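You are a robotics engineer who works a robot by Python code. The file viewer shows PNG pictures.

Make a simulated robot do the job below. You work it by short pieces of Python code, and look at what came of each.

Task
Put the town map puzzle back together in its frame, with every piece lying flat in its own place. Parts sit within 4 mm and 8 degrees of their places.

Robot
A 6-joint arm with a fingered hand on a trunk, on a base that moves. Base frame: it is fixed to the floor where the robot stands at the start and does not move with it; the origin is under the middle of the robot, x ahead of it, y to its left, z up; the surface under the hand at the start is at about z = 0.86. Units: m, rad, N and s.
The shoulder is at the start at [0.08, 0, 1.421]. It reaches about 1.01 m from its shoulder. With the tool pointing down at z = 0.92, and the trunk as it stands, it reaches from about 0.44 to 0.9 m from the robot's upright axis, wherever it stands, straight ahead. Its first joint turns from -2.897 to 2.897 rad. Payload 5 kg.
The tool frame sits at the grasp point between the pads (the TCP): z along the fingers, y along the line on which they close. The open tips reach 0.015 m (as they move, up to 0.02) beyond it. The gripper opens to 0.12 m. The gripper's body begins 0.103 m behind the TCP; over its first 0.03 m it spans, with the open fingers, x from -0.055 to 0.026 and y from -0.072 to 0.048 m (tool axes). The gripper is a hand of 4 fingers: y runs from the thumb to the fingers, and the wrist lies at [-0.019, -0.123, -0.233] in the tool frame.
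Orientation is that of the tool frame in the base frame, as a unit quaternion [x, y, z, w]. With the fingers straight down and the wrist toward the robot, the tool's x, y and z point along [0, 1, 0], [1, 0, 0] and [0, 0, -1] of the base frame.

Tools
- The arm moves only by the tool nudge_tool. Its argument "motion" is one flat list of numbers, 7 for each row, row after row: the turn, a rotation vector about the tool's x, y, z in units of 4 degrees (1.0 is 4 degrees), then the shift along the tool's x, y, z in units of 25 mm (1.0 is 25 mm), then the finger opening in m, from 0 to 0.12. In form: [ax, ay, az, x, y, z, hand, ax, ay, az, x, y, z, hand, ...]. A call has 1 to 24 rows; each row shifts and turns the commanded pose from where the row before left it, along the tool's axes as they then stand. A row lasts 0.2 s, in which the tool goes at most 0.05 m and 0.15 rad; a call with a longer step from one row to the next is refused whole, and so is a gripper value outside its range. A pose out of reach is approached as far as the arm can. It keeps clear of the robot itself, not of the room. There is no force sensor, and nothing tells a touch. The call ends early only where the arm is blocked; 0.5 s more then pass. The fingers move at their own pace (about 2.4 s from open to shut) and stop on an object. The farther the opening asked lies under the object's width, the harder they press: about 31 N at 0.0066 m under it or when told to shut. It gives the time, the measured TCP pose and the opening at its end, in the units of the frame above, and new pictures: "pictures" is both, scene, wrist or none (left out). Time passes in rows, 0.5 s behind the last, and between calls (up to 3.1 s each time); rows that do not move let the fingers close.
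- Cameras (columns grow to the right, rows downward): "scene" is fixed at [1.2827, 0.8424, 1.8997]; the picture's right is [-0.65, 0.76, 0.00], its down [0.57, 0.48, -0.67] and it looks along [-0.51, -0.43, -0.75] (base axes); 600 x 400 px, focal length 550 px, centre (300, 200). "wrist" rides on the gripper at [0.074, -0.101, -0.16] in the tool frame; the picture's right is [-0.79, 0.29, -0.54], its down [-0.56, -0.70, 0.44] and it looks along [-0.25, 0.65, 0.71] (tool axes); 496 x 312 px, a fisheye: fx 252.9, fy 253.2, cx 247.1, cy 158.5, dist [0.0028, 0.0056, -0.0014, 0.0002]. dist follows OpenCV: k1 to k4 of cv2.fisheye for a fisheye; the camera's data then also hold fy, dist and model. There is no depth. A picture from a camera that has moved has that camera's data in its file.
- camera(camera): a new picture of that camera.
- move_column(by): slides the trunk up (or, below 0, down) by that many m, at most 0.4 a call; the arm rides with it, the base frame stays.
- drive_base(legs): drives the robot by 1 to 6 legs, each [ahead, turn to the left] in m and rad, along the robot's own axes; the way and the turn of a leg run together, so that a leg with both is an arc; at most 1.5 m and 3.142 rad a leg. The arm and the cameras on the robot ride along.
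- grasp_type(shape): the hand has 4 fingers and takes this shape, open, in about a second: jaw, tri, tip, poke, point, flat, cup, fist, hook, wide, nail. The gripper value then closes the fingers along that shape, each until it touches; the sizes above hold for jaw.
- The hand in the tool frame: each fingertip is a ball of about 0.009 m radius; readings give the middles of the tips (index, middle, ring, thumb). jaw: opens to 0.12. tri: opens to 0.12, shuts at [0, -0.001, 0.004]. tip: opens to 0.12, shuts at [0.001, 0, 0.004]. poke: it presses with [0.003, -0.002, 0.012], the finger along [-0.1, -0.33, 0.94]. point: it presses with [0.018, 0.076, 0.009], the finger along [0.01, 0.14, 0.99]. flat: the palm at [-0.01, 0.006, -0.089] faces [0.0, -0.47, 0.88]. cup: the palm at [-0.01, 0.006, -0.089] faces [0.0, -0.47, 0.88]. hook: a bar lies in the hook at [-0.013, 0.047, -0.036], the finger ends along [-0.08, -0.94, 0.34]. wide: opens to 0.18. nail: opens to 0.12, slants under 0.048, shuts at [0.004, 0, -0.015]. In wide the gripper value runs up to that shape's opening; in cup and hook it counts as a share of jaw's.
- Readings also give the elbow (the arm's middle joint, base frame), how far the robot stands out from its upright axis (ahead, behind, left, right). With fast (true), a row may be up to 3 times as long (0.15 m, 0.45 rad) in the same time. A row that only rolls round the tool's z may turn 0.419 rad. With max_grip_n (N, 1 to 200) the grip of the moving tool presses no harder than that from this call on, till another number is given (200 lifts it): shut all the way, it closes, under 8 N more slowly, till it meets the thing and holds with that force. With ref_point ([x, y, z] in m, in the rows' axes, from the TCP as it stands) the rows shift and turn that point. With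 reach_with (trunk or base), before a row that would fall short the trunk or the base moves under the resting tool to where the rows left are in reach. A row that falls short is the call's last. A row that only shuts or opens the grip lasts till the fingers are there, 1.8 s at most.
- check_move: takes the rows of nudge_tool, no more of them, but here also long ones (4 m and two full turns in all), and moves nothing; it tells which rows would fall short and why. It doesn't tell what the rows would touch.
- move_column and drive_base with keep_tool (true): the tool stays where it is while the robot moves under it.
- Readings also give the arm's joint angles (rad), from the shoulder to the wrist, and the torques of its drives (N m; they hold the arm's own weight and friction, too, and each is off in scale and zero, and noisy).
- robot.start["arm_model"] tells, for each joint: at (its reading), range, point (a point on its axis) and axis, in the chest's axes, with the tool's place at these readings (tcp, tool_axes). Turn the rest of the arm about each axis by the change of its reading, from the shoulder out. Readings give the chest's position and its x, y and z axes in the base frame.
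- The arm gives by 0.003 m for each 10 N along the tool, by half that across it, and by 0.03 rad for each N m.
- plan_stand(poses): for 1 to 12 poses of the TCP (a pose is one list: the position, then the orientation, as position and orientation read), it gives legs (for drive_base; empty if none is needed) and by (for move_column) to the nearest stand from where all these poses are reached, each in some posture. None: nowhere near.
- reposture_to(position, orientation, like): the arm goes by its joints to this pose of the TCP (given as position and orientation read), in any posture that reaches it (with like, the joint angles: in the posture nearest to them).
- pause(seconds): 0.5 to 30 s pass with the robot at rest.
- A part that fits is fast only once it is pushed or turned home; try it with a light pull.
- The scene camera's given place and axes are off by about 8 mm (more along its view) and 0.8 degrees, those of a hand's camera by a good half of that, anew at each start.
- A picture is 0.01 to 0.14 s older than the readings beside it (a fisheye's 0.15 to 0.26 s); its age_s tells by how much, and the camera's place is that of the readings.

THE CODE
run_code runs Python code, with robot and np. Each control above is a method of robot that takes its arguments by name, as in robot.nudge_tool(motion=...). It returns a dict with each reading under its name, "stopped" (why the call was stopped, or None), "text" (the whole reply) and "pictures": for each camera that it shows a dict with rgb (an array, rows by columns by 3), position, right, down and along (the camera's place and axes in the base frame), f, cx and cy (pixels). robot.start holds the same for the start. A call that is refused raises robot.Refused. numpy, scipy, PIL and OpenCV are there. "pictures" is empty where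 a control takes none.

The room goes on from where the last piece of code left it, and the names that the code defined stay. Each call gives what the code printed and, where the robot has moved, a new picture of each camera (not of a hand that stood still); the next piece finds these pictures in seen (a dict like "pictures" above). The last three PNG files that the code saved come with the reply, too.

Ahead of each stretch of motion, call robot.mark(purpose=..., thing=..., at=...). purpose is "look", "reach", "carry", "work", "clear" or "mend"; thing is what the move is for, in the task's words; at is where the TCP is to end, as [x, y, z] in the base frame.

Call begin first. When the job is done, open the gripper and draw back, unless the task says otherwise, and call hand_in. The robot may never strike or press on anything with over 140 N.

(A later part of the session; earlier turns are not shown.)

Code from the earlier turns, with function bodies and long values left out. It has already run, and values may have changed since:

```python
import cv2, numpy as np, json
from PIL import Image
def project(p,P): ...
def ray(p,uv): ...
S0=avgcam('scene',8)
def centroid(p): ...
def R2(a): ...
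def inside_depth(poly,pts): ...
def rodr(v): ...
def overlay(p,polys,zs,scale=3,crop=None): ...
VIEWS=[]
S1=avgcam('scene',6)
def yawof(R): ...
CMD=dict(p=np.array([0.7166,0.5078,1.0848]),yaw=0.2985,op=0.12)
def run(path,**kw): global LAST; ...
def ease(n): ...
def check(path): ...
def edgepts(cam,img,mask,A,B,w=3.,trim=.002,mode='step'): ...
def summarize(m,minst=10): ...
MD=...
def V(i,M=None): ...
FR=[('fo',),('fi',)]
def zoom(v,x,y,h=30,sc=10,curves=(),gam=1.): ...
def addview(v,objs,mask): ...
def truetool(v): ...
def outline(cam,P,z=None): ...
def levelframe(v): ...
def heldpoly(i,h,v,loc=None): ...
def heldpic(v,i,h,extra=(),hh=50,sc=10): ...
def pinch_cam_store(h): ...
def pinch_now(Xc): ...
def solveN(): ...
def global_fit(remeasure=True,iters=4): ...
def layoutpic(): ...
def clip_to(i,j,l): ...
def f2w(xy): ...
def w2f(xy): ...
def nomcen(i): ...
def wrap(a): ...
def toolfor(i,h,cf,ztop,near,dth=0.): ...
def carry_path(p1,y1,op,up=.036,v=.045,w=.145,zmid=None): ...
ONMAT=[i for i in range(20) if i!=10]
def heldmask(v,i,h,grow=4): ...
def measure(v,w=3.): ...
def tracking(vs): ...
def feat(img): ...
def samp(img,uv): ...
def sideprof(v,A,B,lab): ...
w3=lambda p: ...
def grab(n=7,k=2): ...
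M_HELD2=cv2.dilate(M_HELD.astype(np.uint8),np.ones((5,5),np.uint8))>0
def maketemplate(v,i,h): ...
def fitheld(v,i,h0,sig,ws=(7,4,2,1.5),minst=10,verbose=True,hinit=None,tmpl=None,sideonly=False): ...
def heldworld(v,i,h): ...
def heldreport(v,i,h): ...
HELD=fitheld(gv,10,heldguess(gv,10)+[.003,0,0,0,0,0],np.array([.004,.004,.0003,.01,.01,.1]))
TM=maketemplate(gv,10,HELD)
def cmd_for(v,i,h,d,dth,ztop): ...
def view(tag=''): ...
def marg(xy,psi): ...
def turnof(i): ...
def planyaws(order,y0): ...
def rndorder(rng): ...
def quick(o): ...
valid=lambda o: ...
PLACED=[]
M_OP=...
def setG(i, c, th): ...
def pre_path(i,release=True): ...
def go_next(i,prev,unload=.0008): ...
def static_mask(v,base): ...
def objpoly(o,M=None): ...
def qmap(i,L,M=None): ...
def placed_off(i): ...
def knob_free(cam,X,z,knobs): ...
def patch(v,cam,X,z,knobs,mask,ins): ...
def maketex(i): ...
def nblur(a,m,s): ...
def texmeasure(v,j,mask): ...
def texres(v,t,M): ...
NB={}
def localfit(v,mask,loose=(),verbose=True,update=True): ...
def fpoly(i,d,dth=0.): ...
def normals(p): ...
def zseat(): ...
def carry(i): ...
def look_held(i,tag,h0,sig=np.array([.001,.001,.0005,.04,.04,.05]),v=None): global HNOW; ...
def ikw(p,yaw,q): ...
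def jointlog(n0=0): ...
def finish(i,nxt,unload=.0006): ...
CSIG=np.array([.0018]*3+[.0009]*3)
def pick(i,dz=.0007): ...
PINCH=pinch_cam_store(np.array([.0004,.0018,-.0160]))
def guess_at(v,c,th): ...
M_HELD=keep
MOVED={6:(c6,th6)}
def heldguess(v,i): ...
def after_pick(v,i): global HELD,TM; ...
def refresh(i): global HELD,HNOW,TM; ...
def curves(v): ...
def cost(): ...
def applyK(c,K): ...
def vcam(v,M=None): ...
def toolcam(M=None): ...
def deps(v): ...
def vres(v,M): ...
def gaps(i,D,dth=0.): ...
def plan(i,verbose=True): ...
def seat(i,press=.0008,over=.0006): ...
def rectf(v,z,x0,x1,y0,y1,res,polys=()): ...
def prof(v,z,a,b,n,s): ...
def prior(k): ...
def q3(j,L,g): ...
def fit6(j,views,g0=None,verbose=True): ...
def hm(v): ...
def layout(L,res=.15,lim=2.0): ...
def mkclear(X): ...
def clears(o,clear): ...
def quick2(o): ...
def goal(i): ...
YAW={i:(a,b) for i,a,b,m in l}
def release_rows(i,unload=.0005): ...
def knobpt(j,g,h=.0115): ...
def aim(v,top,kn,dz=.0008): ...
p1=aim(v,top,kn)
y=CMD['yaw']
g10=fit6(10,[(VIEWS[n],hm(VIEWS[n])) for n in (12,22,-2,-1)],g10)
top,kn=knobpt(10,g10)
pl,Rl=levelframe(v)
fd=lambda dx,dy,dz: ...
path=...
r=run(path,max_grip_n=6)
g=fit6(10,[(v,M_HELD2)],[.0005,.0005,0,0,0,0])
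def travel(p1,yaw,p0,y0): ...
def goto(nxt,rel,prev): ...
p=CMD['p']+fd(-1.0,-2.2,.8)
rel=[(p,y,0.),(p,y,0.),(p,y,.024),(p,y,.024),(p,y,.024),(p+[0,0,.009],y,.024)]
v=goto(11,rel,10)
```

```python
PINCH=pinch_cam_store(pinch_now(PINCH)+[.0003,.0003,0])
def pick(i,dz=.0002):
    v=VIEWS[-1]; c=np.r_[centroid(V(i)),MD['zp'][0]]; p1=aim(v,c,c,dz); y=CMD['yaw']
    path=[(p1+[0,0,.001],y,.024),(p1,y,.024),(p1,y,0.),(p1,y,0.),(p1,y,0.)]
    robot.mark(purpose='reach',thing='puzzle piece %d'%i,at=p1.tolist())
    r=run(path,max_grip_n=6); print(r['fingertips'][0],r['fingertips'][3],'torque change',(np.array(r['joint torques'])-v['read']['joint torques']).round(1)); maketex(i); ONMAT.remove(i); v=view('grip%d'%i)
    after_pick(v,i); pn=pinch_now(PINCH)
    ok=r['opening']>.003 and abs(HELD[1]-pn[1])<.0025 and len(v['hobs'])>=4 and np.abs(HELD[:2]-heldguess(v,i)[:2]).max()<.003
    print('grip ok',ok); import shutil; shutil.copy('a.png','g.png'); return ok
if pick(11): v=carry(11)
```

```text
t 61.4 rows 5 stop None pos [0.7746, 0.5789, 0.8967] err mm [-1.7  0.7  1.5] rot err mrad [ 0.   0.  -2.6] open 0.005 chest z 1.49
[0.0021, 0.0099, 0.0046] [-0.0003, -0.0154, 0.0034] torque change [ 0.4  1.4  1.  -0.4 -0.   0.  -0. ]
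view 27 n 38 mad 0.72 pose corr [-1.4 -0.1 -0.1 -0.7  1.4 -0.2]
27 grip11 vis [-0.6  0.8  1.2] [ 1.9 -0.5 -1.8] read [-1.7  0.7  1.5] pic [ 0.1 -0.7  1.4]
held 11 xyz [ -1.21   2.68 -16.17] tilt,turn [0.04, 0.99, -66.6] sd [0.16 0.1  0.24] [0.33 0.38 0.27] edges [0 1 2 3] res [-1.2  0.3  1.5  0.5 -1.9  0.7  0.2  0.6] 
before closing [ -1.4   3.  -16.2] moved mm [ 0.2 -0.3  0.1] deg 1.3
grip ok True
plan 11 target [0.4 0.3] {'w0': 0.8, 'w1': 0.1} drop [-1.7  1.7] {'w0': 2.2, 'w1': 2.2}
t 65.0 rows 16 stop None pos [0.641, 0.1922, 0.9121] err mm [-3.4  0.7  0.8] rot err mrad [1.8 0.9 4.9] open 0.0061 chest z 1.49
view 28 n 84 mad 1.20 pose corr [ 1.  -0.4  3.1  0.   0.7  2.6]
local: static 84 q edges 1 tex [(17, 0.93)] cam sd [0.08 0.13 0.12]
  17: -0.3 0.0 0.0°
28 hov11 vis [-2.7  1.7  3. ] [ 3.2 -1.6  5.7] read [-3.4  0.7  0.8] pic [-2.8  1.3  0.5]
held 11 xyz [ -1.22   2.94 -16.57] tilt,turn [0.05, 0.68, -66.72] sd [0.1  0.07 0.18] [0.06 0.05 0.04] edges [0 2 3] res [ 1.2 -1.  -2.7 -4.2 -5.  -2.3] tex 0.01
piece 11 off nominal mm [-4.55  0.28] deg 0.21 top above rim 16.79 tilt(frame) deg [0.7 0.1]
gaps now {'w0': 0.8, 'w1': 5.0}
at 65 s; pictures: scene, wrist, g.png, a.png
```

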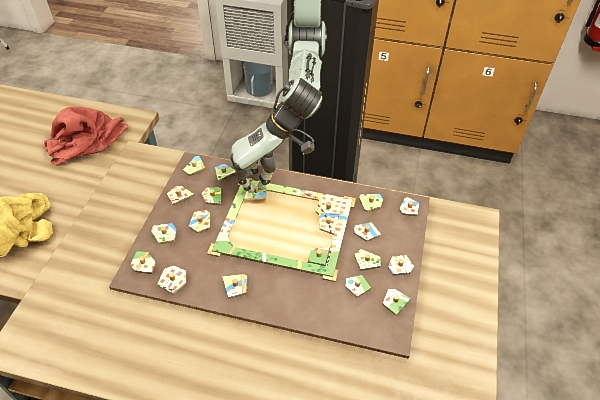

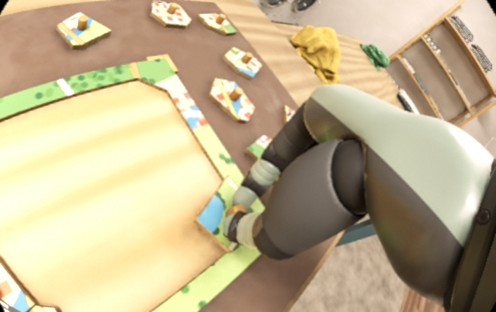

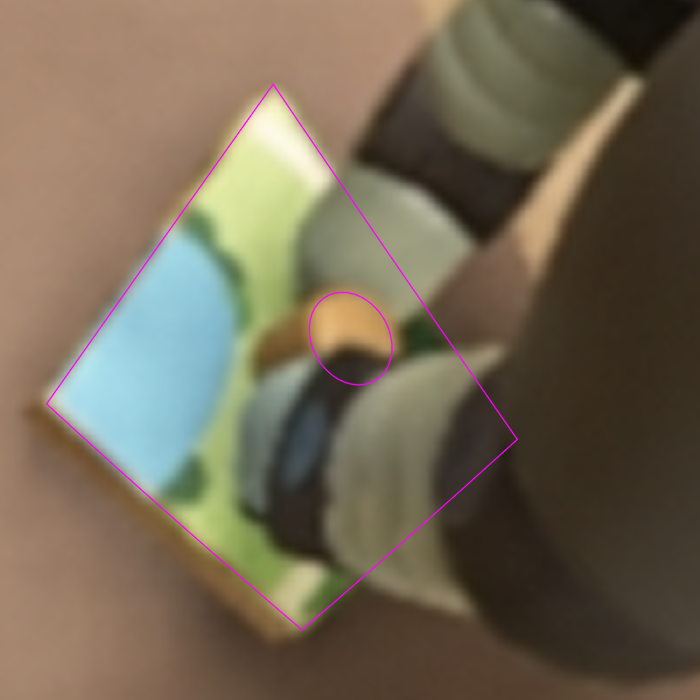

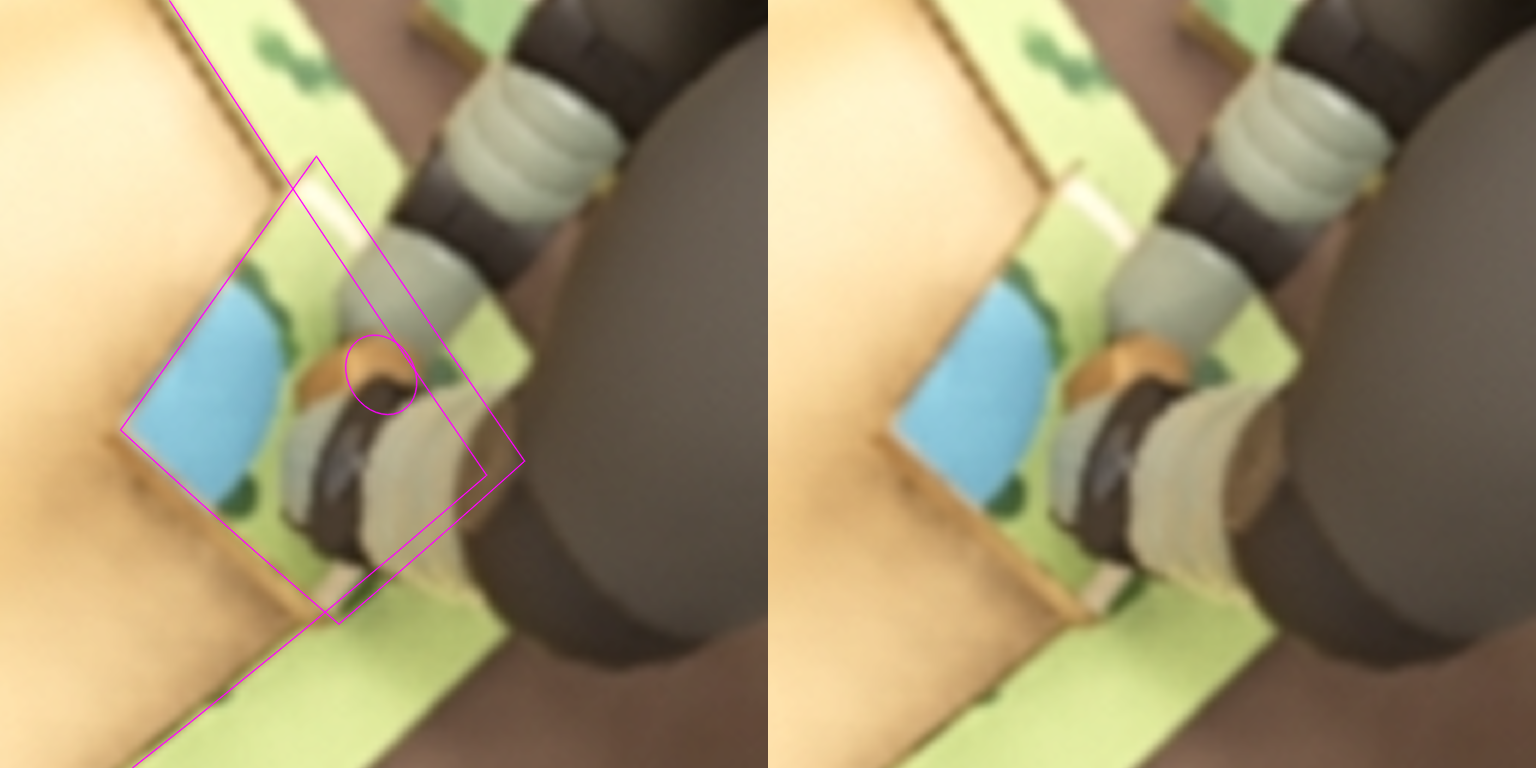

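```python
def refit(i):
    SD=global_fit(); print('gap',MD['gap'],'W,H,b',(MD['fr'][3:6]*1e3).round(1),'zf-zp',((MD['zf']-MD['zp'])*1e3).round(1)); refresh(i)
refit(11); v=seat(11)
```

```text
gap [0.00075633] W,H,b [240.5 190.8  21.6] zf-zp [0.9]
local: static 84 q edges 1 tex [(17, 0.93)] cam sd [0.07 0.13 0.12]
  17: -0.5 0.2 0.1°
held 11 xyz [ -1.23   2.97 -16.55] tilt,turn [0.02, 0.59, -66.75] sd [0.1  0.07 0.18] [0.08 0.06 0.03] edges [0 2 3] res [ 1.  -1.2 -2.9 -4.6 -4.8 -2.3] tex 0.01
piece 11 off nominal mm [-4.73  0.2 ] deg 0.14 top above rim 16.88 tilt(frame) deg [0.6 0.1]
plan 11 target [0.4 0.3] {'w0': 0.8, 'w1': 0.1} drop [-1.7  1.7] {'w0': 2.2, 'w1': 2.2}
t 66.6 rows 7 stop None pos [0.6461, 0.1873, 0.8996] err mm [-0.4  1.   2.9] rot err mrad [ 4.5 -0.   2.9] open 0.0062 chest z 1.4898
torque change [ 1.2 -2.7 -1.8 -2.8  0.  -0.5 -0. ]
view 29 n 82 mad 1.06 pose corr [-0.   0.1 -0.2 -0.   0.8  0.7]
local: static 82 q edges 0 tex [] cam sd [0.07 0.13 0.11]
  
29 seat11 vis [-1.3  1.8  3.1] [ 2.3 -2.  -0.4] read [-0.4  1.   2.9] pic [-1.3  1.   2.3]
held 11 xyz [ -1.83   3.05 -16.24] tilt,turn [-0.04, 0.68, -66.6] sd [0.1  0.07 0.18] [0.05 0.07 0.03] edges [0 2 3] res [-0.7 -4.  -2.1 -3.1 -1.6 -3.1] tex 0.01
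piece 11 off nominal mm [1.02 1.07] deg -0.15 top above rim 2.58 tilt(frame) deg [0.7 0.2]
gaps now {'w0': 1.6, 'w1': -0.5}
at 67 s; pictures: scene, wrist, a.png
```

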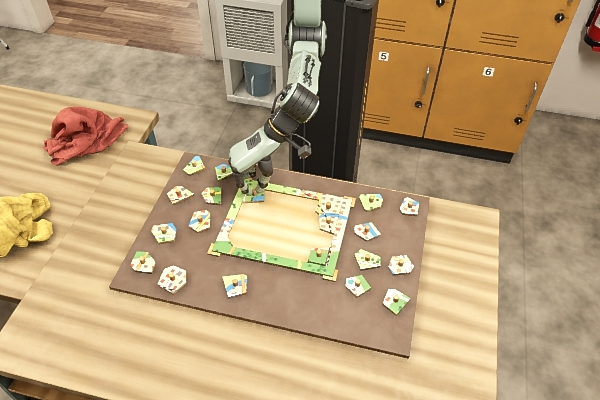

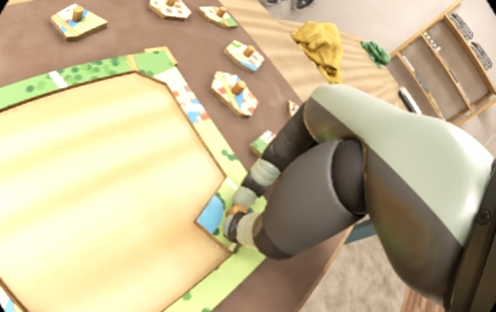

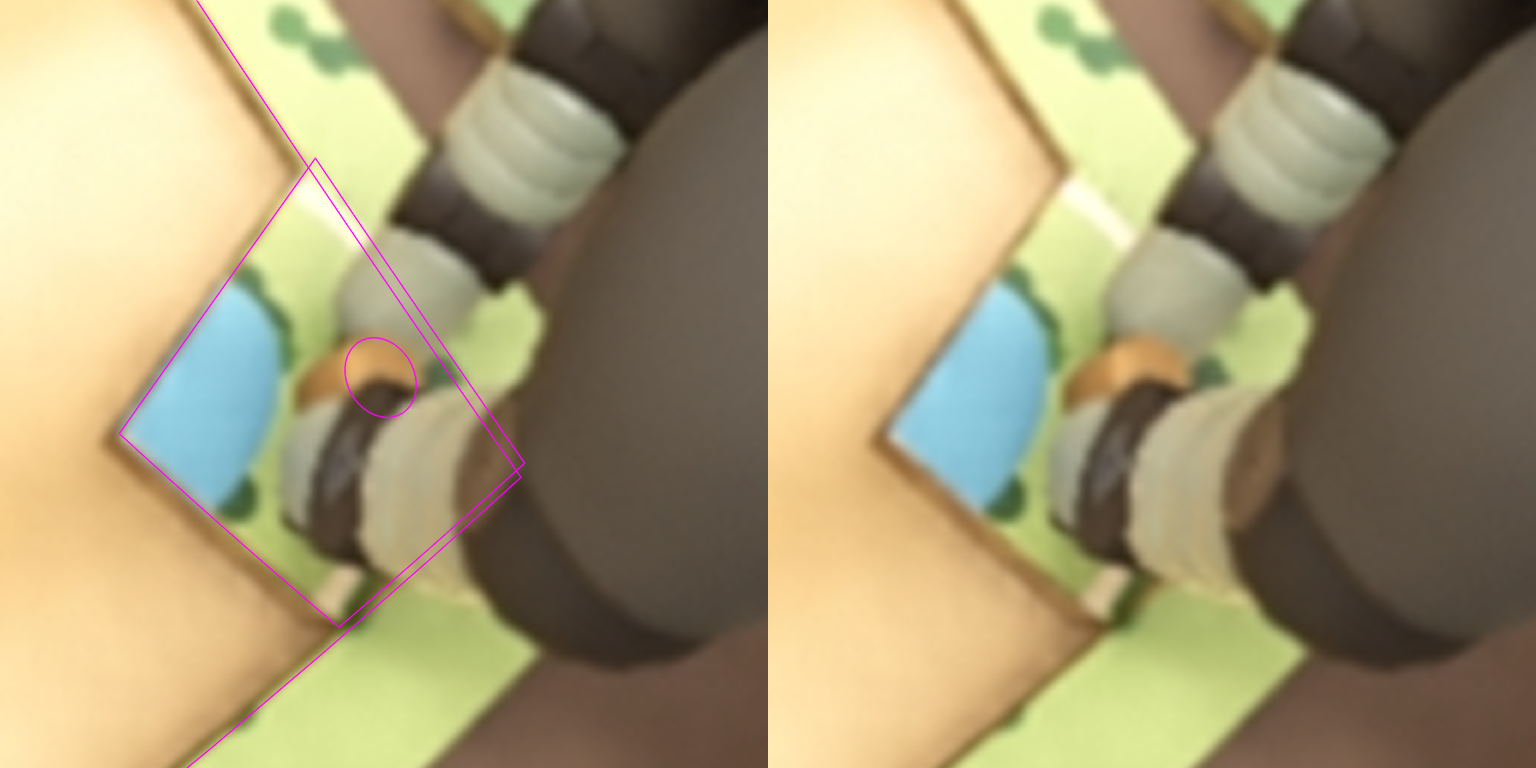

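```python
def release_rows(i):
    v=VIEWS[-1]; c,th,n=heldworld(v,i,HNOW); d=w2f(c[:2])-nomcen(i); dth=wrap(th-MD['fr'][2]-MD['N%d'%i][2]); t,_=plan(i,False)
    hv=[u for u in VIEWS if u.get('tag')=='hov%d'%i][-1]; unload=float(np.clip((hv['read']['joint torques'][3]-v['read']['joint torques'][3])*.00055,.0002,.002))
    if np.linalg.norm(t-d)>.0008 or abs(dth)>.02:
        p,y=cmd_for(v,i,HNOW,t,0,c[2]+unload); print('last slide',((t-d)*1e3).round(1)); d=t; dth=0
    else: p,y=CMD['p']+[0,0,unload],CMD['yaw']
    MD['G%d'%i]=np.r_[d,dth]
    if i not in PLACED: PLACED.append(i)
    return [(p,y,0.),(p,y,.024),(p,y,.024),(p,y,.024),(p+[0,0,.009],y,.024)]
def kin_err(xy,yaw):
    """arm's repeatable offset (seen minus commanded) at this place and yaw, from earlier free-air views"""
    X=[];Y=[]
    ft=lambda p,y: np.r_[1,np.cos(y),np.sin(y),(p[0]-.68)*4,(p[1]-.3)*4]
    for u in VIEWS:
        if 'objs' in u and u.get('tag','')[:3] in('pre','hov'): X.append(ft(u['cmd']['p'],u['cmd']['yaw'])); Y.append(truetool(u)[0]-u['cmd']['p'])
    X=np.array(X); return ft(xy,yaw)@np.linalg.solve(X.T@X+np.diag([.01,.4,.4,.4,.4]),X.T@np.array(Y))
def carry(i):
    t,d=plan(i); p1,y1=toolfor(i,HELD,nomcen(i)+d,zseat()+.0118,YAW[i][1]); p1=p1-kin_err(p1,y1); path=carry_path(p1,y1,0.)
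    if len(path)>24: path=carry_path(p1,y1,0.,w=.1495)
    cut=len(path)-24 if len(path)>24 else 0
    tx=check(path[cut:] if cut else path); assert 'every row is in reach' in tx,tx
    robot.mark(purpose='carry',thing='puzzle piece %d'%i,at=[*p1[:2],p1[2]-.011])
    if cut: run(path[:cut])
    r=run(path[cut:]); return look_held(i,'hov',HELD)
def goto(nxt,rel,prev):
    yaw=YAW[nxt][0]; pn=pinch_now(PINCH); p1=np.r_[centroid(V(nxt))-R2(yaw)@pn[:2],MD['zp'][0]-pn[2]+.004]; p1=p1-kin_err(p1,yaw)
    path=travel(p1,yaw,rel[-1][0],rel[-1][1]); assert len(path)<=24,len(path)
    tx=check(path); assert 'every row is in reach' in tx,tx
    robot.mark(purpose='clear',thing='puzzle piece %d'%prev,at=rel[-1][0].tolist()); run(rel)
    robot.mark(purpose='reach',thing='puzzle piece %d'%nxt,at=(p1-[0,0,.003]).tolist()); run(path)
    v=view('pre%d'%nxt); addview(v,[('m',j) for j in ONMAT]+FR,static_mask(v,M_OP))
    SD=global_fit(); print('gap',MD['gap'],'W,H',MD['fr'][3:5],'pinch',(pinch_now(PINCH)*1e3).round(1)); localfit(v,M_OP,loose=[prev]); tracking([v])
    h0=heldguess(v,nxt); ne=sum(x[0]==('m',nxt) for x in v['obs'])//2; print('knob in hand',(h0[:3]*1e3).round(1),'edges',ne)
    Image.fromarray(np.hstack([heldpic(v,nxt,h0,hh=52,sc=6),overlay(vcam(v),*zip(*[objpoly(o) for o in v['objs']+[('q',j) for j in PLACED]]),scale=2)])).save('p.png')
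    return ne>=2 and np.abs(h0[:2]-pinch_now(PINCH)[:2]).max()<.005
def step(prev,nxt):
    if goto(nxt,release_rows(prev),prev) and pick(nxt): carry(nxt)
step(11,8)
```

```text
last slide [-0.6 -0.8]
t 69.7 rows 5 stop None pos [0.6436, 0.1875, 0.9079] err mm [-2.   1.   0.7] rot err mrad [ 3.6  1.8 -4.1] open 0.0244 chest z 1.4897
t 72.2 rows 11 stop None pos [0.9433, 0.2149, 0.8985] err mm [-0.9  0.6 -0.7] rot err mrad [0.  0.  2.3] open 0.0247 chest z 1.4907
view 30 n 24 mad 1.01 pose corr [-0.3 -0.1 -0.9 -0.7  3.4  1.3]
gap [0.00076853] W,H [0.24050052 0.19079797] pinch [ -0.5   2.2 -15.1]
local: static 24 q edges 0 tex [] cam sd [0.07 0.08 0.15]
  
30 pre8 vis [-1.3  2.5  0.8] [-2.8 -1.2  0. ] read [-0.9  0.6 -0.7] pic [-0.7 -0.5 -0.4]
knob in hand [ -2.4   0.6 -20. ] edges 4
t 74.4 rows 5 stop None pos [0.9408, 0.2139, 0.895] err mm [-1.  -0.2  0.4] rot err mrad [ 1.8 -3.6 -0.4] open 0.0063 chest z 1.4896
[0.0015, 0.0102, 0.0052] [-0.0002, -0.0169, 0.0031] torque change [-1.3 -1.8 -0.1 -0.6  0.4 -0.1 -0.3]
view 31 n 16 mad 0.76 pose corr [ 0.5 -0.5 -0.6 -0.6  1.2 -0.8]
31 grip8 vis [-0.9  0.6  1.4] [-2.7 -5.9 -0.9] read [-1.  -0.2  0.4] pic [-0.3 -0.5  2.2]
held 8 xyz [ -2.28   2.84 -17.71] tilt,turn [-0.26, 0.43, 36.34] sd [0.18 0.15 0.39] [0.35 0.31 0.3 ] edges [0 1 4 5] res [ 0.3 -0.9 -0.1 -0.3 -0.6 -0.5 -0.5  1. ] 
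before closing [ -2.1   3.4 -16. ] moved mm [-0.2 -0.6 -1.8] deg -0.7
grip ok True
plan 8 target [-0.4  1. ] {'w4': 0.1, 17: 1.5, 6: 0.1} drop [5.  0.8] {'w4': 5.5, 17: 2.1, 6: 2.1}
t 78.2 rows 17 stop None pos [0.6561, 0.4001, 0.9124] err mm [-1.3  0.9 -0.5] rot err mrad [ 1.7 -2.3 -5. ] open 0.0059 chest z 1.4896
view 32 n 104 mad 0.87 pose corr [ 1.3 -0.   2.4  2.3  0.   0.9]
local: static 104 q edges 0 tex [(10, 0.79), (17, 0.92)] cam sd [0.05 0.05 0.06]
  10: -0.3 0.2 -0.0°; 17: -0.2 0.8 0.2°
32 hov8 vis [0.7 0.4 0.9] [ 2.2 -2.2 -3.4] read [-1.3  0.9 -0.5] pic [-1.6  0.4 -0. ]
held 8 xyz [ -1.72   2.69 -18.55] tilt,turn [-0.2, 1.24, 38.08] sd [0.08 0.04 0.15] [0.03 0.04 0.03] edges [0 1 4 5] res [ 0.2 -2.3 -1.2 -0.1 -0.7  0.3  3.4  2.9] tex 0.02
piece 8 off nominal mm [5.06 1.87] deg 1.54 top above rim 14.24 tilt(frame) deg [-1.   0.5]
gaps now {'w4': 5.2, 17: 2.0, 6: 0.7}
at 78 s; pictures: scene, wrist, p.png, g.png, a.png
```

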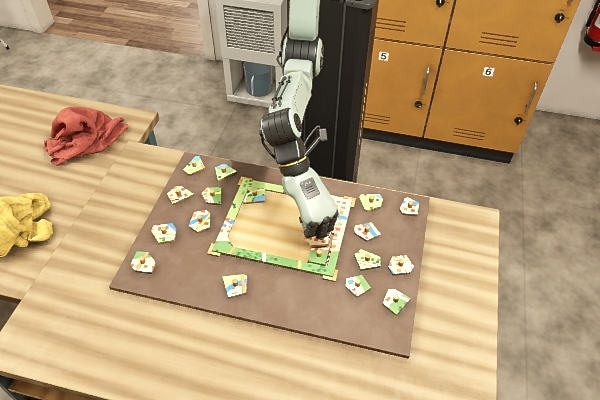

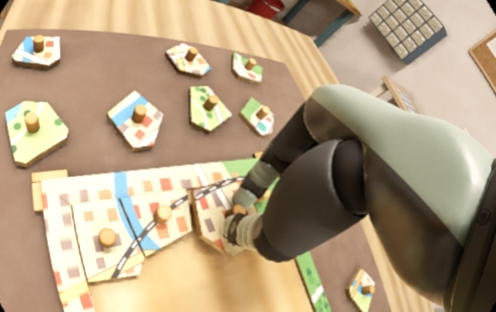

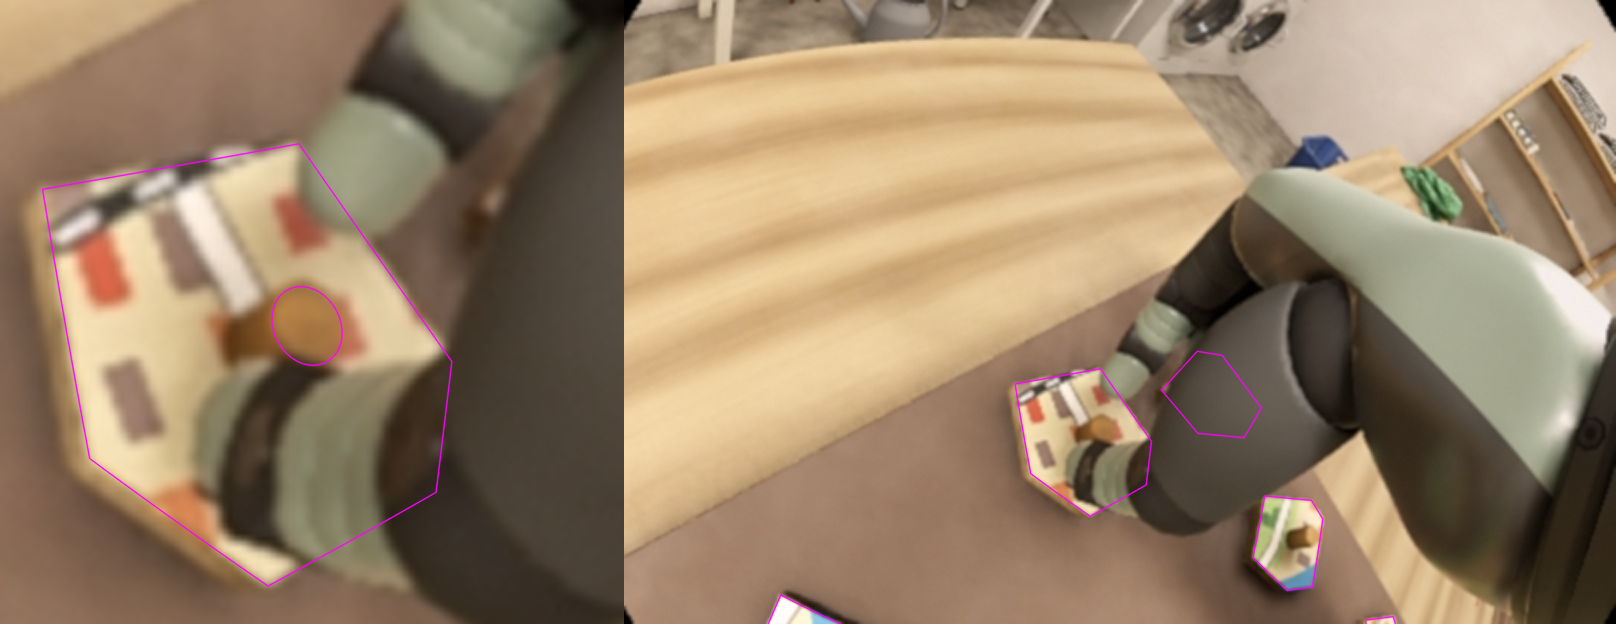

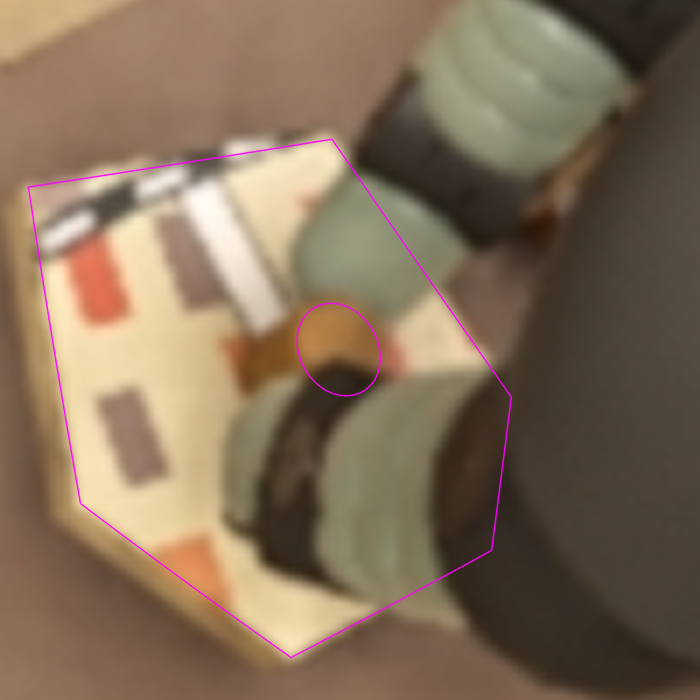

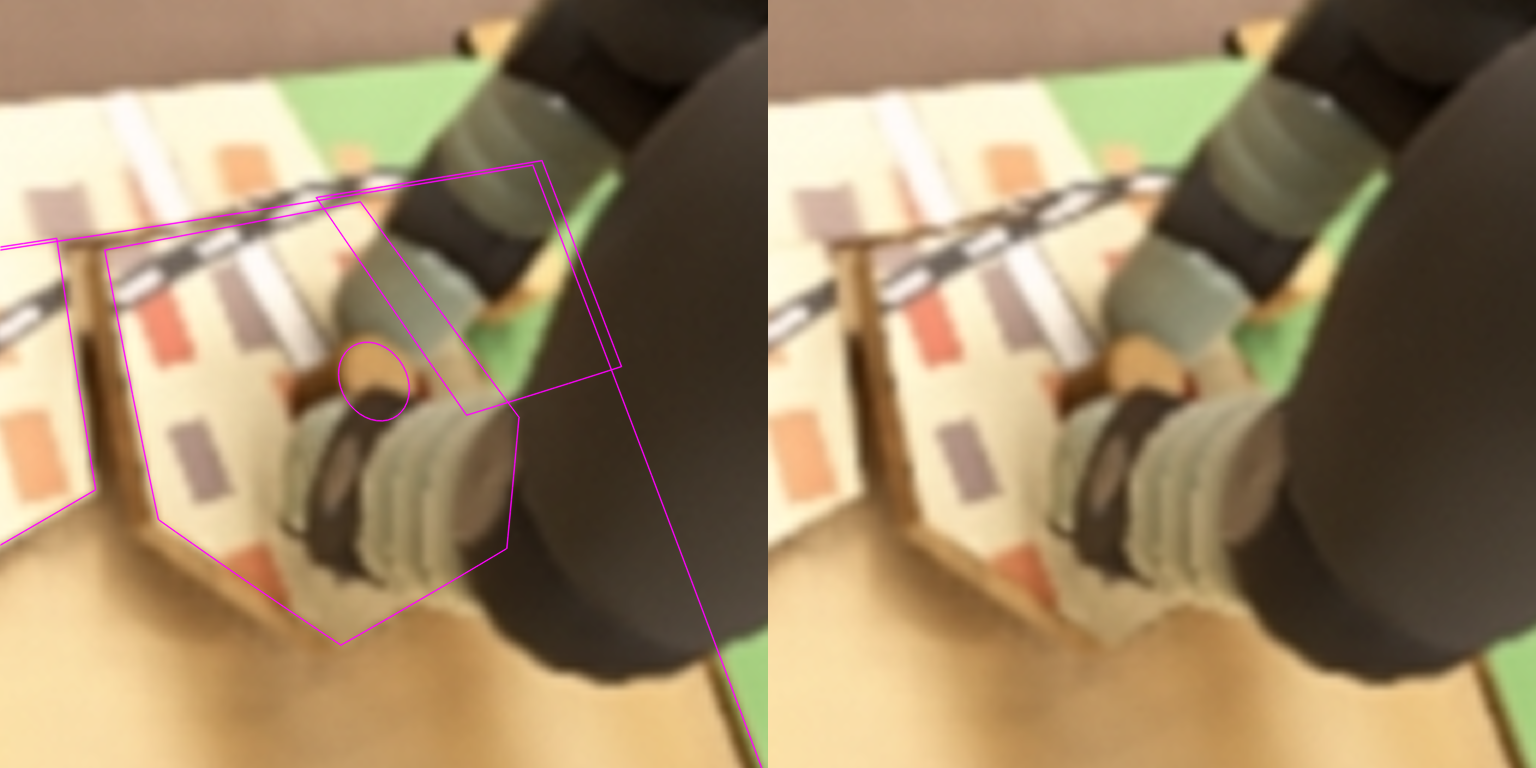

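```python
BADE={(8,4)}
for u in [S0,S1]+VIEWS: u['skip']={(('m',i),k) for i,k in BADE}
_addview=addview
def addview(v,objs,mask):
    v['skip']={(('m',i),k) for i,k in BADE}; _addview(v,objs,mask)
M_OP2=cv2.dilate(M_OP.astype(np.uint8),np.ones((3,3),np.uint8))>0
def maketemplate(v,i,h,mask=None,also=None):
    L=V(i)-centroid(V(i)); g=np.arange(-.045,.045,.0008); G=np.stack(np.meshgrid(g,g),-1).reshape(-1,2); G=G[inside_depth(L,G)>.0016]
    cam=vcam(v); X=heldpoly(i,h,v,G); uv=project(cam,X); q=np.round(uv).astype(int); ok=~(M_HELD2 if mask is None else mask)[q[:,1],q[:,0]]
    c=heldpoly(i,h,v,np.zeros((1,2)))[0]; ok&=knob_free(cam,X[:,:2],c[2],[c[:2]])
    if also is not None: q=np.round(project(vcam(also[0]),heldpoly(i,also[1],also[0],G))).astype(int); ok&=~M_HELD2[q[:,1],q[:,0]]
    G=G[ok]; uv=uv[ok]; D=np.linalg.norm(G[:,None]-G[None],axis=2); K=np.exp(-.5*(D/.003)**2); K/=K.sum(1,keepdims=True)
    f=samp(feat(v['avg']),uv); return dict(G=G,K=K,f=f-K@f)
def fitheld(v,i,h0,sig,ws=(7,4,2,1.5),minst=10,verbose=True,hinit=None,tmpl=None,sideonly=False):
    cam=vcam(v); img=v['avg'].astype(np.float32); h=np.array(h0 if hinit is None else hinit,float); F=feat(img); pl,Rl=levelframe(v); L=V(i)-centroid(V(i)); L=np.c_[L,np.zeros(len(L))]
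    tf=lambda X,h:(X@(rodr([h[3],h[4],0])@rodr([0,0,h[5]])).T+h[:3])@Rl.T+pl
    if tmpl is not None: G3=np.c_[tmpl['G'],np.zeros(len(tmpl['G']))]
    st=np.array([.0001]*3+[.004]*3)
    for w in ws:
        P=tf(L,h); obs=[]
        for k in range(len(P)):
            if (i,k) in BADE: continue
            m=edgepts(cam,img,M_HELD,P[k],P[(k+1)%len(P)],w,trim=.0015)
            if m is None or (sideonly and m['side']<.15): continue
            s=summarize(m,minst)
            if s: obs+=[(k,)+x for x in s]
        A=np.array(obs).reshape(-1,6); k=A[:,0].astype(int); d=ray(cam,A[:,1:3]); sv=np.clip(A[:,5]/.2,0,1); sg=np.hypot(A[:,4],sv*.12)*(1. if sideonly else .7)
        def f(h):
            P=tf(L,h)-cam['position']; n=np.cross(P[k],P[(k+1)%len(P)]); n/=np.linalg.norm(n,axis=1,keepdims=True)
            r=((n*d).sum(1)*253-MD['bias'][0]*(1-sv)-MD['bias'][1]*sv)/sg; rt=[]
            if tmpl is not None:
                x=samp(F,project(cam,tf(G3,h))); rt=((x-tmpl['K']@x-tmpl['f'])/.1).ravel()
            return np.r_[r,rt]
        for it in range(6):
            r=f(h); J=np.array([(f(h+e)-f(h-e))/(2*e.sum()) for e in np.diag(st)]).T; sc=np.r_[np.full(len(k),2.*max(1,w/1.5)),np.full(len(r)-len(k),.4)]; wt=1/(1+(r/sc)**2)
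            Hh=(J*wt[:,None]).T@J+np.diag(1/sig**2); h=h-np.linalg.solve(Hh,J.T@(wt*r)+(h-h0)/sig**2)
    sd=np.sqrt(np.diag(np.linalg.inv(Hh)))
    if verbose: print('held',i,'xyz',(h[:3]*1e3).round(2),'tilt,turn',np.degrees(h[3:]).round(2).tolist(),'sd',(sd[:3]*1e3).round(2),np.degrees(sd[3:]).round(2),'edges',k[::2],'res',r[:len(k)].round(1),'tex %.3f'%(r[len(k):].std()*.1) if tmpl is not None else '')
    v['hobs']=A; v['h']=h; v['held']=i; return h
def gripfit(i,verbose=True):
    global HELD,TM
    gv=[u for u in VIEWS if u.get('tag')=='grip%d'%i][-1]; pv=[u for u in VIEWS if u.get('tag')=='pre%d'%i][-1]; h0=heldguess(gv,i); sig=np.array([.003,.003,.0004,.01,.01,.1])
    h=fitheld(gv,i,h0,sig*[1,1,.3,.3,.3,1],ws=(4,2.5),minst=7,verbose=False)
    T=maketemplate(pv,i,heldguess(pv,i),M_OP2,(gv,h)) if i not in MOVED else None
    HELD=fitheld(gv,i,h0,sig,ws=(2,1.5),minst=7,hinit=h,tmpl=T,verbose=verbose); TM=maketemplate(gv,i,HELD); return gv,h0
def after_pick(v,i):
    addview(v,[('m',j) for j in ONMAT]+FR,static_mask(v,heldmask(v,i,heldguess(v,i),5))); tracking([v]); gv,h0=gripfit(i)
    print('before closing',(h0[:3]*1e3).round(1),'moved mm',((HELD-h0)[:3]*1e3).round(1),'deg %.1f'%np.degrees(HELD[5]-h0[5]))
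    Image.fromarray(heldpic(v,i,HELD,sc=6)).save('a.png'); return v
def refresh(i):
    global HNOW
    gripfit(i,False); v=VIEWS[-1]; localfit(v,heldmask(v,i,HNOW,4))
    HNOW=fitheld(v,i,HELD,np.array([.001,.001,.0005,.04,.04,.05]),ws=(3,2,1.5),tmpl=TM,sideonly=True); heldreport(v,i,HNOW)
global_fit(); refit(8); gv,h0=gripfit(8); print(h0*1e3)
fit6(10,[(VIEWS[-1],hm(VIEWS[-1])),(VIEWS[25],M_HELD2)]); fit6(17,[(VIEWS[-1],hm(VIEWS[-1])),(VIEWS[28],hm(VIEWS[28]))])
Image.fromarray(np.hstack([heldpic(gv,8,HELD,sc=6),heldpic(VIEWS[-1],8,HNOW,sc=6)])).save('a.png')
```

```text
gap [0.00077201] W,H,b [240.5 190.8  21.7] zf-zp [1.]
local: static 104 q edges 0 tex [(10, 0.79), (17, 0.92)] cam sd [0.05 0.05 0.06]
  10: -0.5 0.3 -0.0°; 17: -0.1 1.2 0.4°
held 8 xyz [ -2.38   3.14 -16.78] tilt,turn [-1.49, 1.52, 38.0] sd [0.23 0.11 0.38] [0.59 0.48 0.25] edges [0 5] res [-0.3 -0.5  0.   0.9] tex 0.022
piece 8 off nominal mm [4.99 1.06] deg 2.40 top above rim 16.00 tilt(frame) deg [-2.1 -0.2]
held 8 xyz [ -2.66   3.2  -16.71] tilt,turn [0.07, 0.32, 36.73] sd [0.14 0.08 0.24] [0.39 0.31 0.2 ] edges [0 1 5] res [-0.6 -0.3 -1.3 -0.7 -1.4  0.6] tex 0.012
[ -2.03449537   3.2957803  -16.00976773  -1.39452306   6.33112385 646.52755245]
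piece 10 views 2 xy  -0.4   0.4 turn  0.2 dz -0.2 (0.8) slope -1.2  0.6 (2.0 1.8) corners dz [ 0.2 -0.9 -0.6 -0.3  0.6]
piece 17 views 2 xy   0.3   0.8 turn  0.7 dz  1.7 (1.3) slope -0.0 -0.7 (1.1 1.7) corners dz [1.4 2.1 1.9 1.4]
at 78 s; pictures: a.png
```

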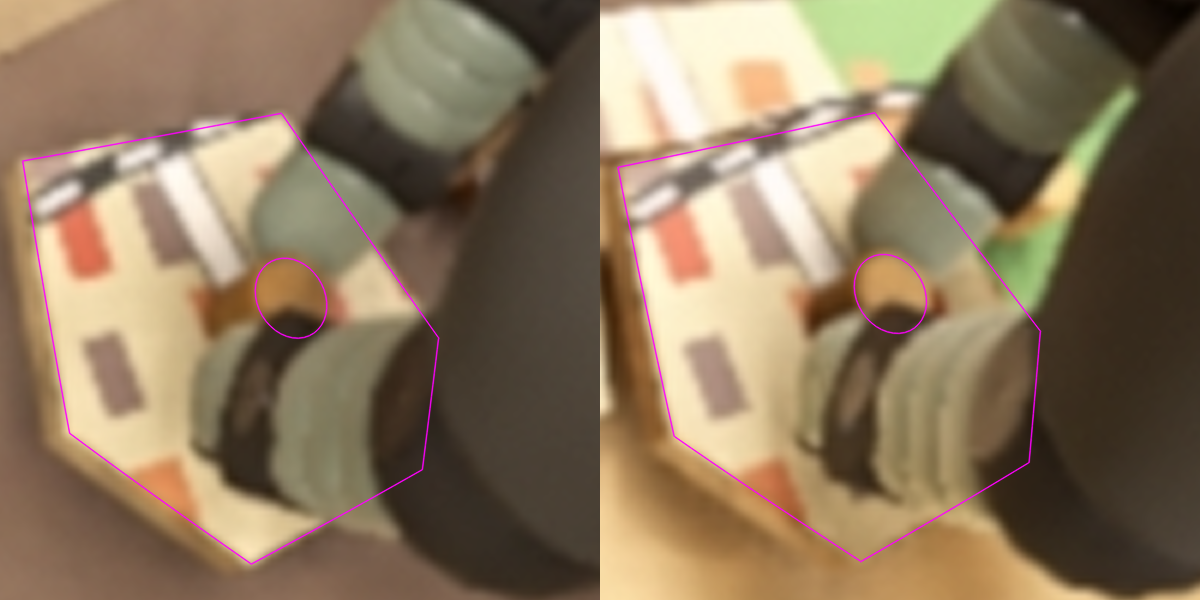

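```python
g1=np.arange(-.007,.00701,.0001); DG=np.stack(np.meshgrid(g1,g1),-1).reshape(-1,2)
def seat(i,press=.0006,over=.0006,via=(),t=None):
    v=VIEWS[-1]; t0,d=plan(i); t=t0 if t is None else t; zs=zseat(); c,th,n=heldworld(v,i,HNOW)
    wp=[(d,min(c[2],zs+.0112)),(d,zs+.0098),(d,zs+.005),(d,zs+.0012)]+[(np.array(a),zs+.001) for a in via]; s=np.array(wp[-1][0])
    if np.linalg.norm(t-s)>.0004:
        t=t+(t-s)/np.linalg.norm(t-s)*over; wp+=[((t+s)/2,zs+.0008),(t,zs+.0008)]
    wp+=[(t,zs-press)]
    path=[cmd_for(v,i,HNOW,np.array(a),0,z)+(0.,) for a,z in wp]
    robot.mark(purpose='carry',thing='puzzle piece %d'%i,at=path[-1][0].tolist())
    r=run(path); print('torque change',(np.array(r['joint torques'])-v['read']['joint torques']).round(1))
    return look_held(i,'seat',HNOW,np.array([.001,.001,.0005,.04,.04,.05]))
v=seat(8,via=[(.0035,-.0005),(.0012,-.0021),(.0008,-.0021)],t=np.array([-.0004,.0008]))
```

```text
plan 8 target [-0.4  1. ] {'w4': 0.2, 17: 0.4, 6: 0.1} drop [7.  1.4] {'w4': 7.6, 17: 2.0, 6: 2.1}
t 80.4 rows 10 stop None pos [0.6544, 0.4045, 0.9007] err mm [-0.9  0.2  1.4] rot err mrad [0.  0.  0.3] open 0.0057 chest z 1.4897
torque change [-1.1  0.7  0.  -1.5  0.2  0.2  0.1]
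view 33 n 98 mad 0.72 pose corr [0.6 0.3 0.8 1.  0.9 0.6]
local: static 98 q edges 0 tex [(10, 0.8), (17, 0.94)] cam sd [0.05 0.05 0.06]
  10: -0.4 -0.4 0.1°; 17: -0.4 0.9 0.5°
33 seat8 vis [0.  0.3 2. ] [ 2.2 -0.6 -0.9] read [-0.9  0.2  1.4] pic [-1.  -0.5  1.4]
held 8 xyz [ -3.11   3.04 -16.72] tilt,turn [-1.3, 1.41, 38.15] sd [0.23 0.11 0.38] [0.6  0.5  0.26] edges [0 5] res [-0.   0.1 -0.6  1.4] tex 0.021
piece 8 off nominal mm [-0.22  0.32] deg 0.30 top above rim 3.56 tilt(frame) deg [-1.8  0. ]
gaps now {'w4': 0.3, 17: 0.1, 6: 0.7}
at 80 s; pictures: scene, wrist, a.png
```

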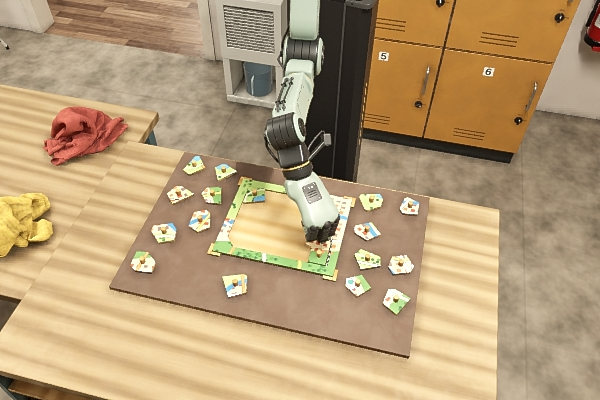

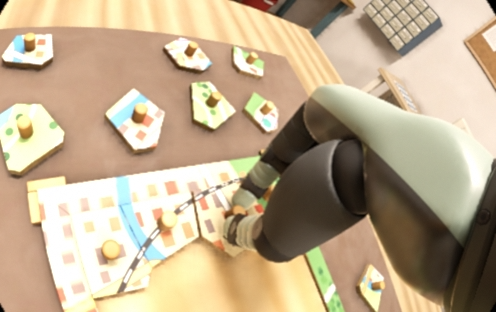

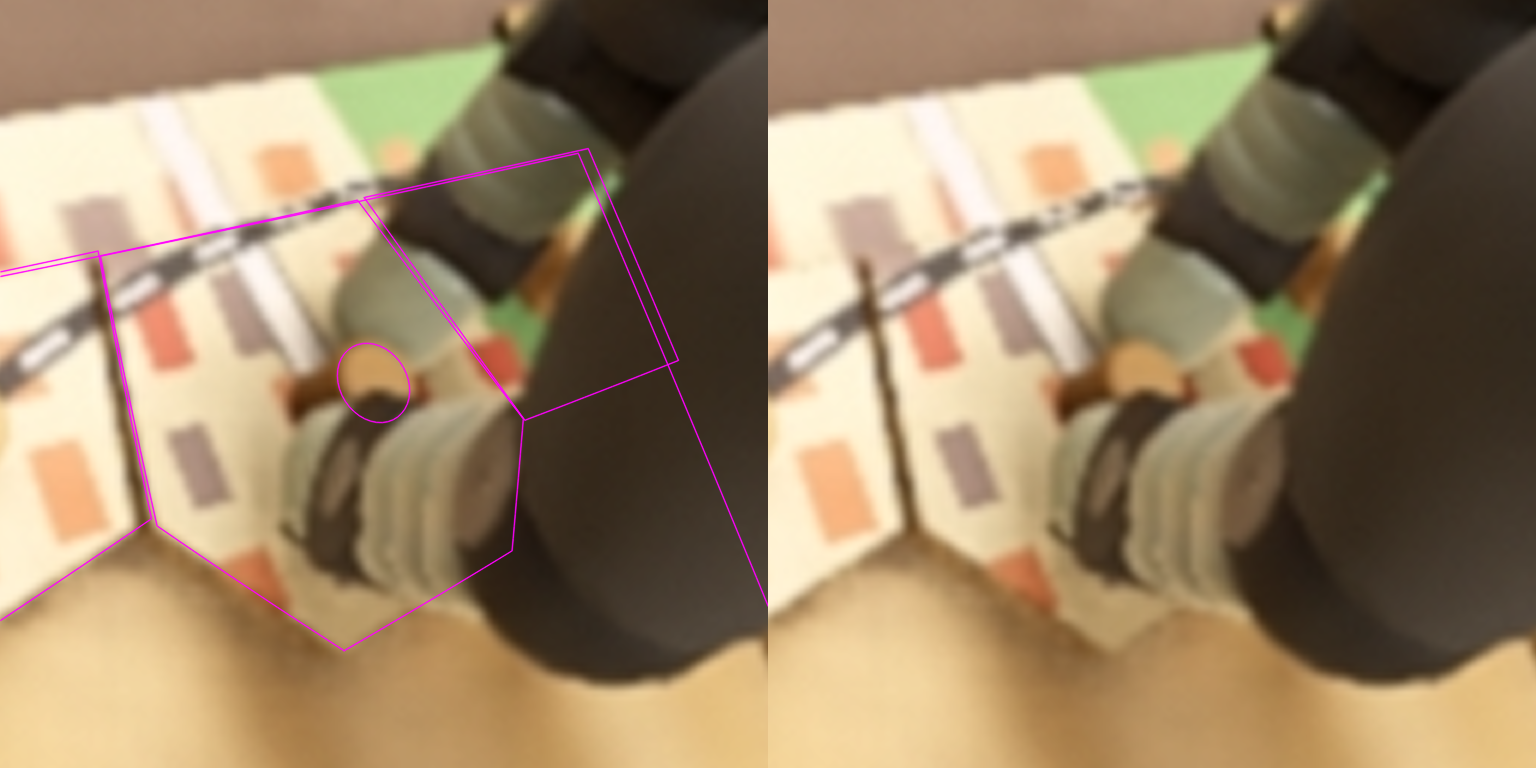

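```python
def localfit(v,mask,loose=(),verbose=True):
    G0={j:MD['G%d'%j].copy() for j in PLACED}; ck='C%d'%v['id']; u=dict(v)
    for it in range(2):
        cam=vcam(v); obs=[]
        for j in PLACED:
            P,z=objpoly(('q',j))
            for k in range(len(P)):
                nb=NB.get((j,k),-1)
                if nb<0 or nb in PLACED or (j,k) in BADE: continue
                m=edgepts(cam,v['avg'],mask,np.r_[P[k],z],np.r_[P[(k+1)%len(P)],z],2.5 if it==0 else 1.5)
                if m is None or not .22<m['side']<1.5: continue
                s=summarize(m,14)
                if s: obs+=[(('q',j),k)+x for x in s]
        u['obs']=obs; u['A']=np.array([x[2:] for x in obs]).reshape(-1,5)
        T=[t for t in (texmeasure(v,j,mask) for j in PLACED) if t]; js=sorted({x[0][1] for x in obs}|{t['j'] for t in T})
        sg={j:np.array([.001,.001,.015]) if j in LOOSE else np.array([.0003,.0003,.006]) for j in js}; nr=len(v['A'])+len(obs)
        def f(x):
            MD[ck]=x[:6].copy()
            for n,j in enumerate(js): MD['G%d'%j]=x[6+3*n:9+3*n].copy()
            return np.concatenate([vres(v,MD),vres(u,MD)]+[texres(v,t,MD) for t in T]+[x[:6]/CSIG]+[(MD['G%d'%j]-G0[j])/sg[j] for j in js])
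        x=np.concatenate([MD[ck]]+[MD['G%d'%j] for j in js])
        for n_ in range(4):
            r=f(x); J=np.array([(f(x+1e-6*e)-r)/1e-6 for e in np.eye(len(x))]).T; w=np.ones(len(r)); w[:nr]=1/(1+(r[:nr]/(2.5 if n_ else 6))**2); Hh=(J*w[:,None]).T@J; x=x-np.linalg.solve(Hh,J.T@(w*r))
        f(x)
    for t in T:
        if t['sd'][:2].max()<.0005: LOOSE.discard(t['j'])
    if verbose: print('local: static',len(v['A']),'| '+'; '.join('%d: %.1f %.1f %.1f° %s%s'%(j,*(MD['G%d'%j][:2]*1e3),np.degrees(MD['G%d'%j][2]),''.join('t%.2f/%.1f'%(t['ncc'],t['sd'][:2].max()*1e3) for t in T if t['j']==j),'e'*(sum(x[0][1]==j for x in obs)//2)) for j in js))
LOOSE={17,10,6,11}
_look=look_held
def look_held(i,tag,h0,sig=np.array([.001,.001,.0005,.04,.04,.05]),v=None):
    if tag=='seat': LOOSE.update(j for j in PLACED if np.linalg.norm(nomcen(j)-nomcen(i))<.11)
    return _look(i,tag,h0,sig,v)
_rel=release_rows
def release_rows(i):
    r=_rel(i); LOOSE.update(j for j in PLACED if np.linalg.norm(nomcen(j)-nomcen(i))<.065); return r
localfit(v,hm(v)); 
step(8,3)
```

```text
local: static 98 | 10: -0.4 -0.7 0.0° t0.80/0.2; 17: -0.4 -0.9 0.7° t0.93/0.2
t 82.8 rows 5 stop None pos [0.6539, 0.4066, 0.9098] err mm [-1.4  2.3  0.7] rot err mrad [ 1.6 -2.3  0.3] open 0.0235 chest z 1.4896
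t 85.4 rows 11 stop None pos [0.7114, 0.1082, 0.8974] err mm [-1.1 -0.4 -0.3] rot err mrad [-0.3 -2.  -0. ] open 0.0238 chest z 1.4897
view 34 n 54 mad 1.43 pose corr [ 4.8 -0.2  0.3  2.   2.7 -0.1]
gap [0.0007609] W,H [0.24059631 0.19072442] pinch [ -0.3   2.1 -15.5]
local: static 56 | 10: -0.4 -0.8 0.0° e; 11: -1.3 1.7 2.4° t0.95/0.2; 17: 0.3 -0.7 0.6° e
34 pre3 vis [-0.8  0.1 -0.8] [ 5.8  0.9 -0.8] read [-1.1 -0.4 -0.3] pic [-2.4 -1.9 -1. ]
knob in hand [  0.9   1.3 -17.2] edges 3
t 87.5 rows 5 stop None pos [0.7119, 0.11, 0.8964] err mm [-1.7  0.4  0.3] rot err mrad [-0.3 -2.  -0. ] open 0.0068 chest z 1.4896
[0.0024, 0.0125, 0.0048] [0.0005, -0.014, 0.004] torque change [ 0.9  1.2  0.4 -0.3 -0.1 -0.1  0.1]
view 35 n 46 mad 0.60 pose corr [ 1.8 -0.5 -0.2  1.9  0.5 -0. ]
35 grip3 vis [ 0.2  0.6 -0.5] [ 2.3 -3.1 -0.4] read [-1.7  0.4  0.3] pic [-1.7  0.1 -0.4]
held 3 xyz [ -0.25   2.7  -15.73] tilt,turn [0.27, 0.43, -69.72] sd [0.23 0.12 0.38] [0.5  0.44 0.25] edges [0 1 2] res [ 0.   0.5 -0.2 -0.4  6.5  7.2] tex 0.012
before closing [ -1.1   2.9 -16. ] moved mm [ 0.9 -0.2  0.2] deg 1.3
grip ok True
plan 3 target [-0.6  0.4] {'w3': 0.2, 6: 0.5, 8: 0.5} drop [ 5.4 -1.7] {'w3': 2.3, 6: 6.5, 8: 2.2}
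t 91.2 rows 17 stop None pos [0.7089, 0.3812, 0.9095] err mm [-3.2  1.2 -0.2] rot err mrad [ 2.7 -1.  -3.6] open 0.0068 chest z 1.4896
view 36 n 42 mad 0.65 pose corr [ 0.  -1.6 -1.6  0.5 -0.5  2.9]
local: static 42 | 6: 0.5 -0.4 0.8° t0.98/0.2; 8: -0.3 0.2 -0.0° t0.96/0.2; 11: -1.3 2.0 2.4° ee
36 hov3 vis [-2.4  1.3  1.7] [ 2.2 -0.8 -5.1] read [-3.2  1.2 -0.2] pic [-2.9  1.8 -1.2]
held 3 xyz [ -0.99   2.79 -15.97] tilt,turn [0.45, 2.99, -68.45] sd [0.31 0.29 0.45] [1.42 0.92 0.84] edges [1] res [-1.2 -0.4] tex 0.012
piece 3 off nominal mm [ 4.81 -2.31] deg 0.98 top above rim 14.72 tilt(frame) deg [3.  0.8]
gaps now {'w3': 2.4, 6: 5.0, 8: 1.3}
at 91 s; pictures: scene, wrist, p.png, g.png, a.png
```

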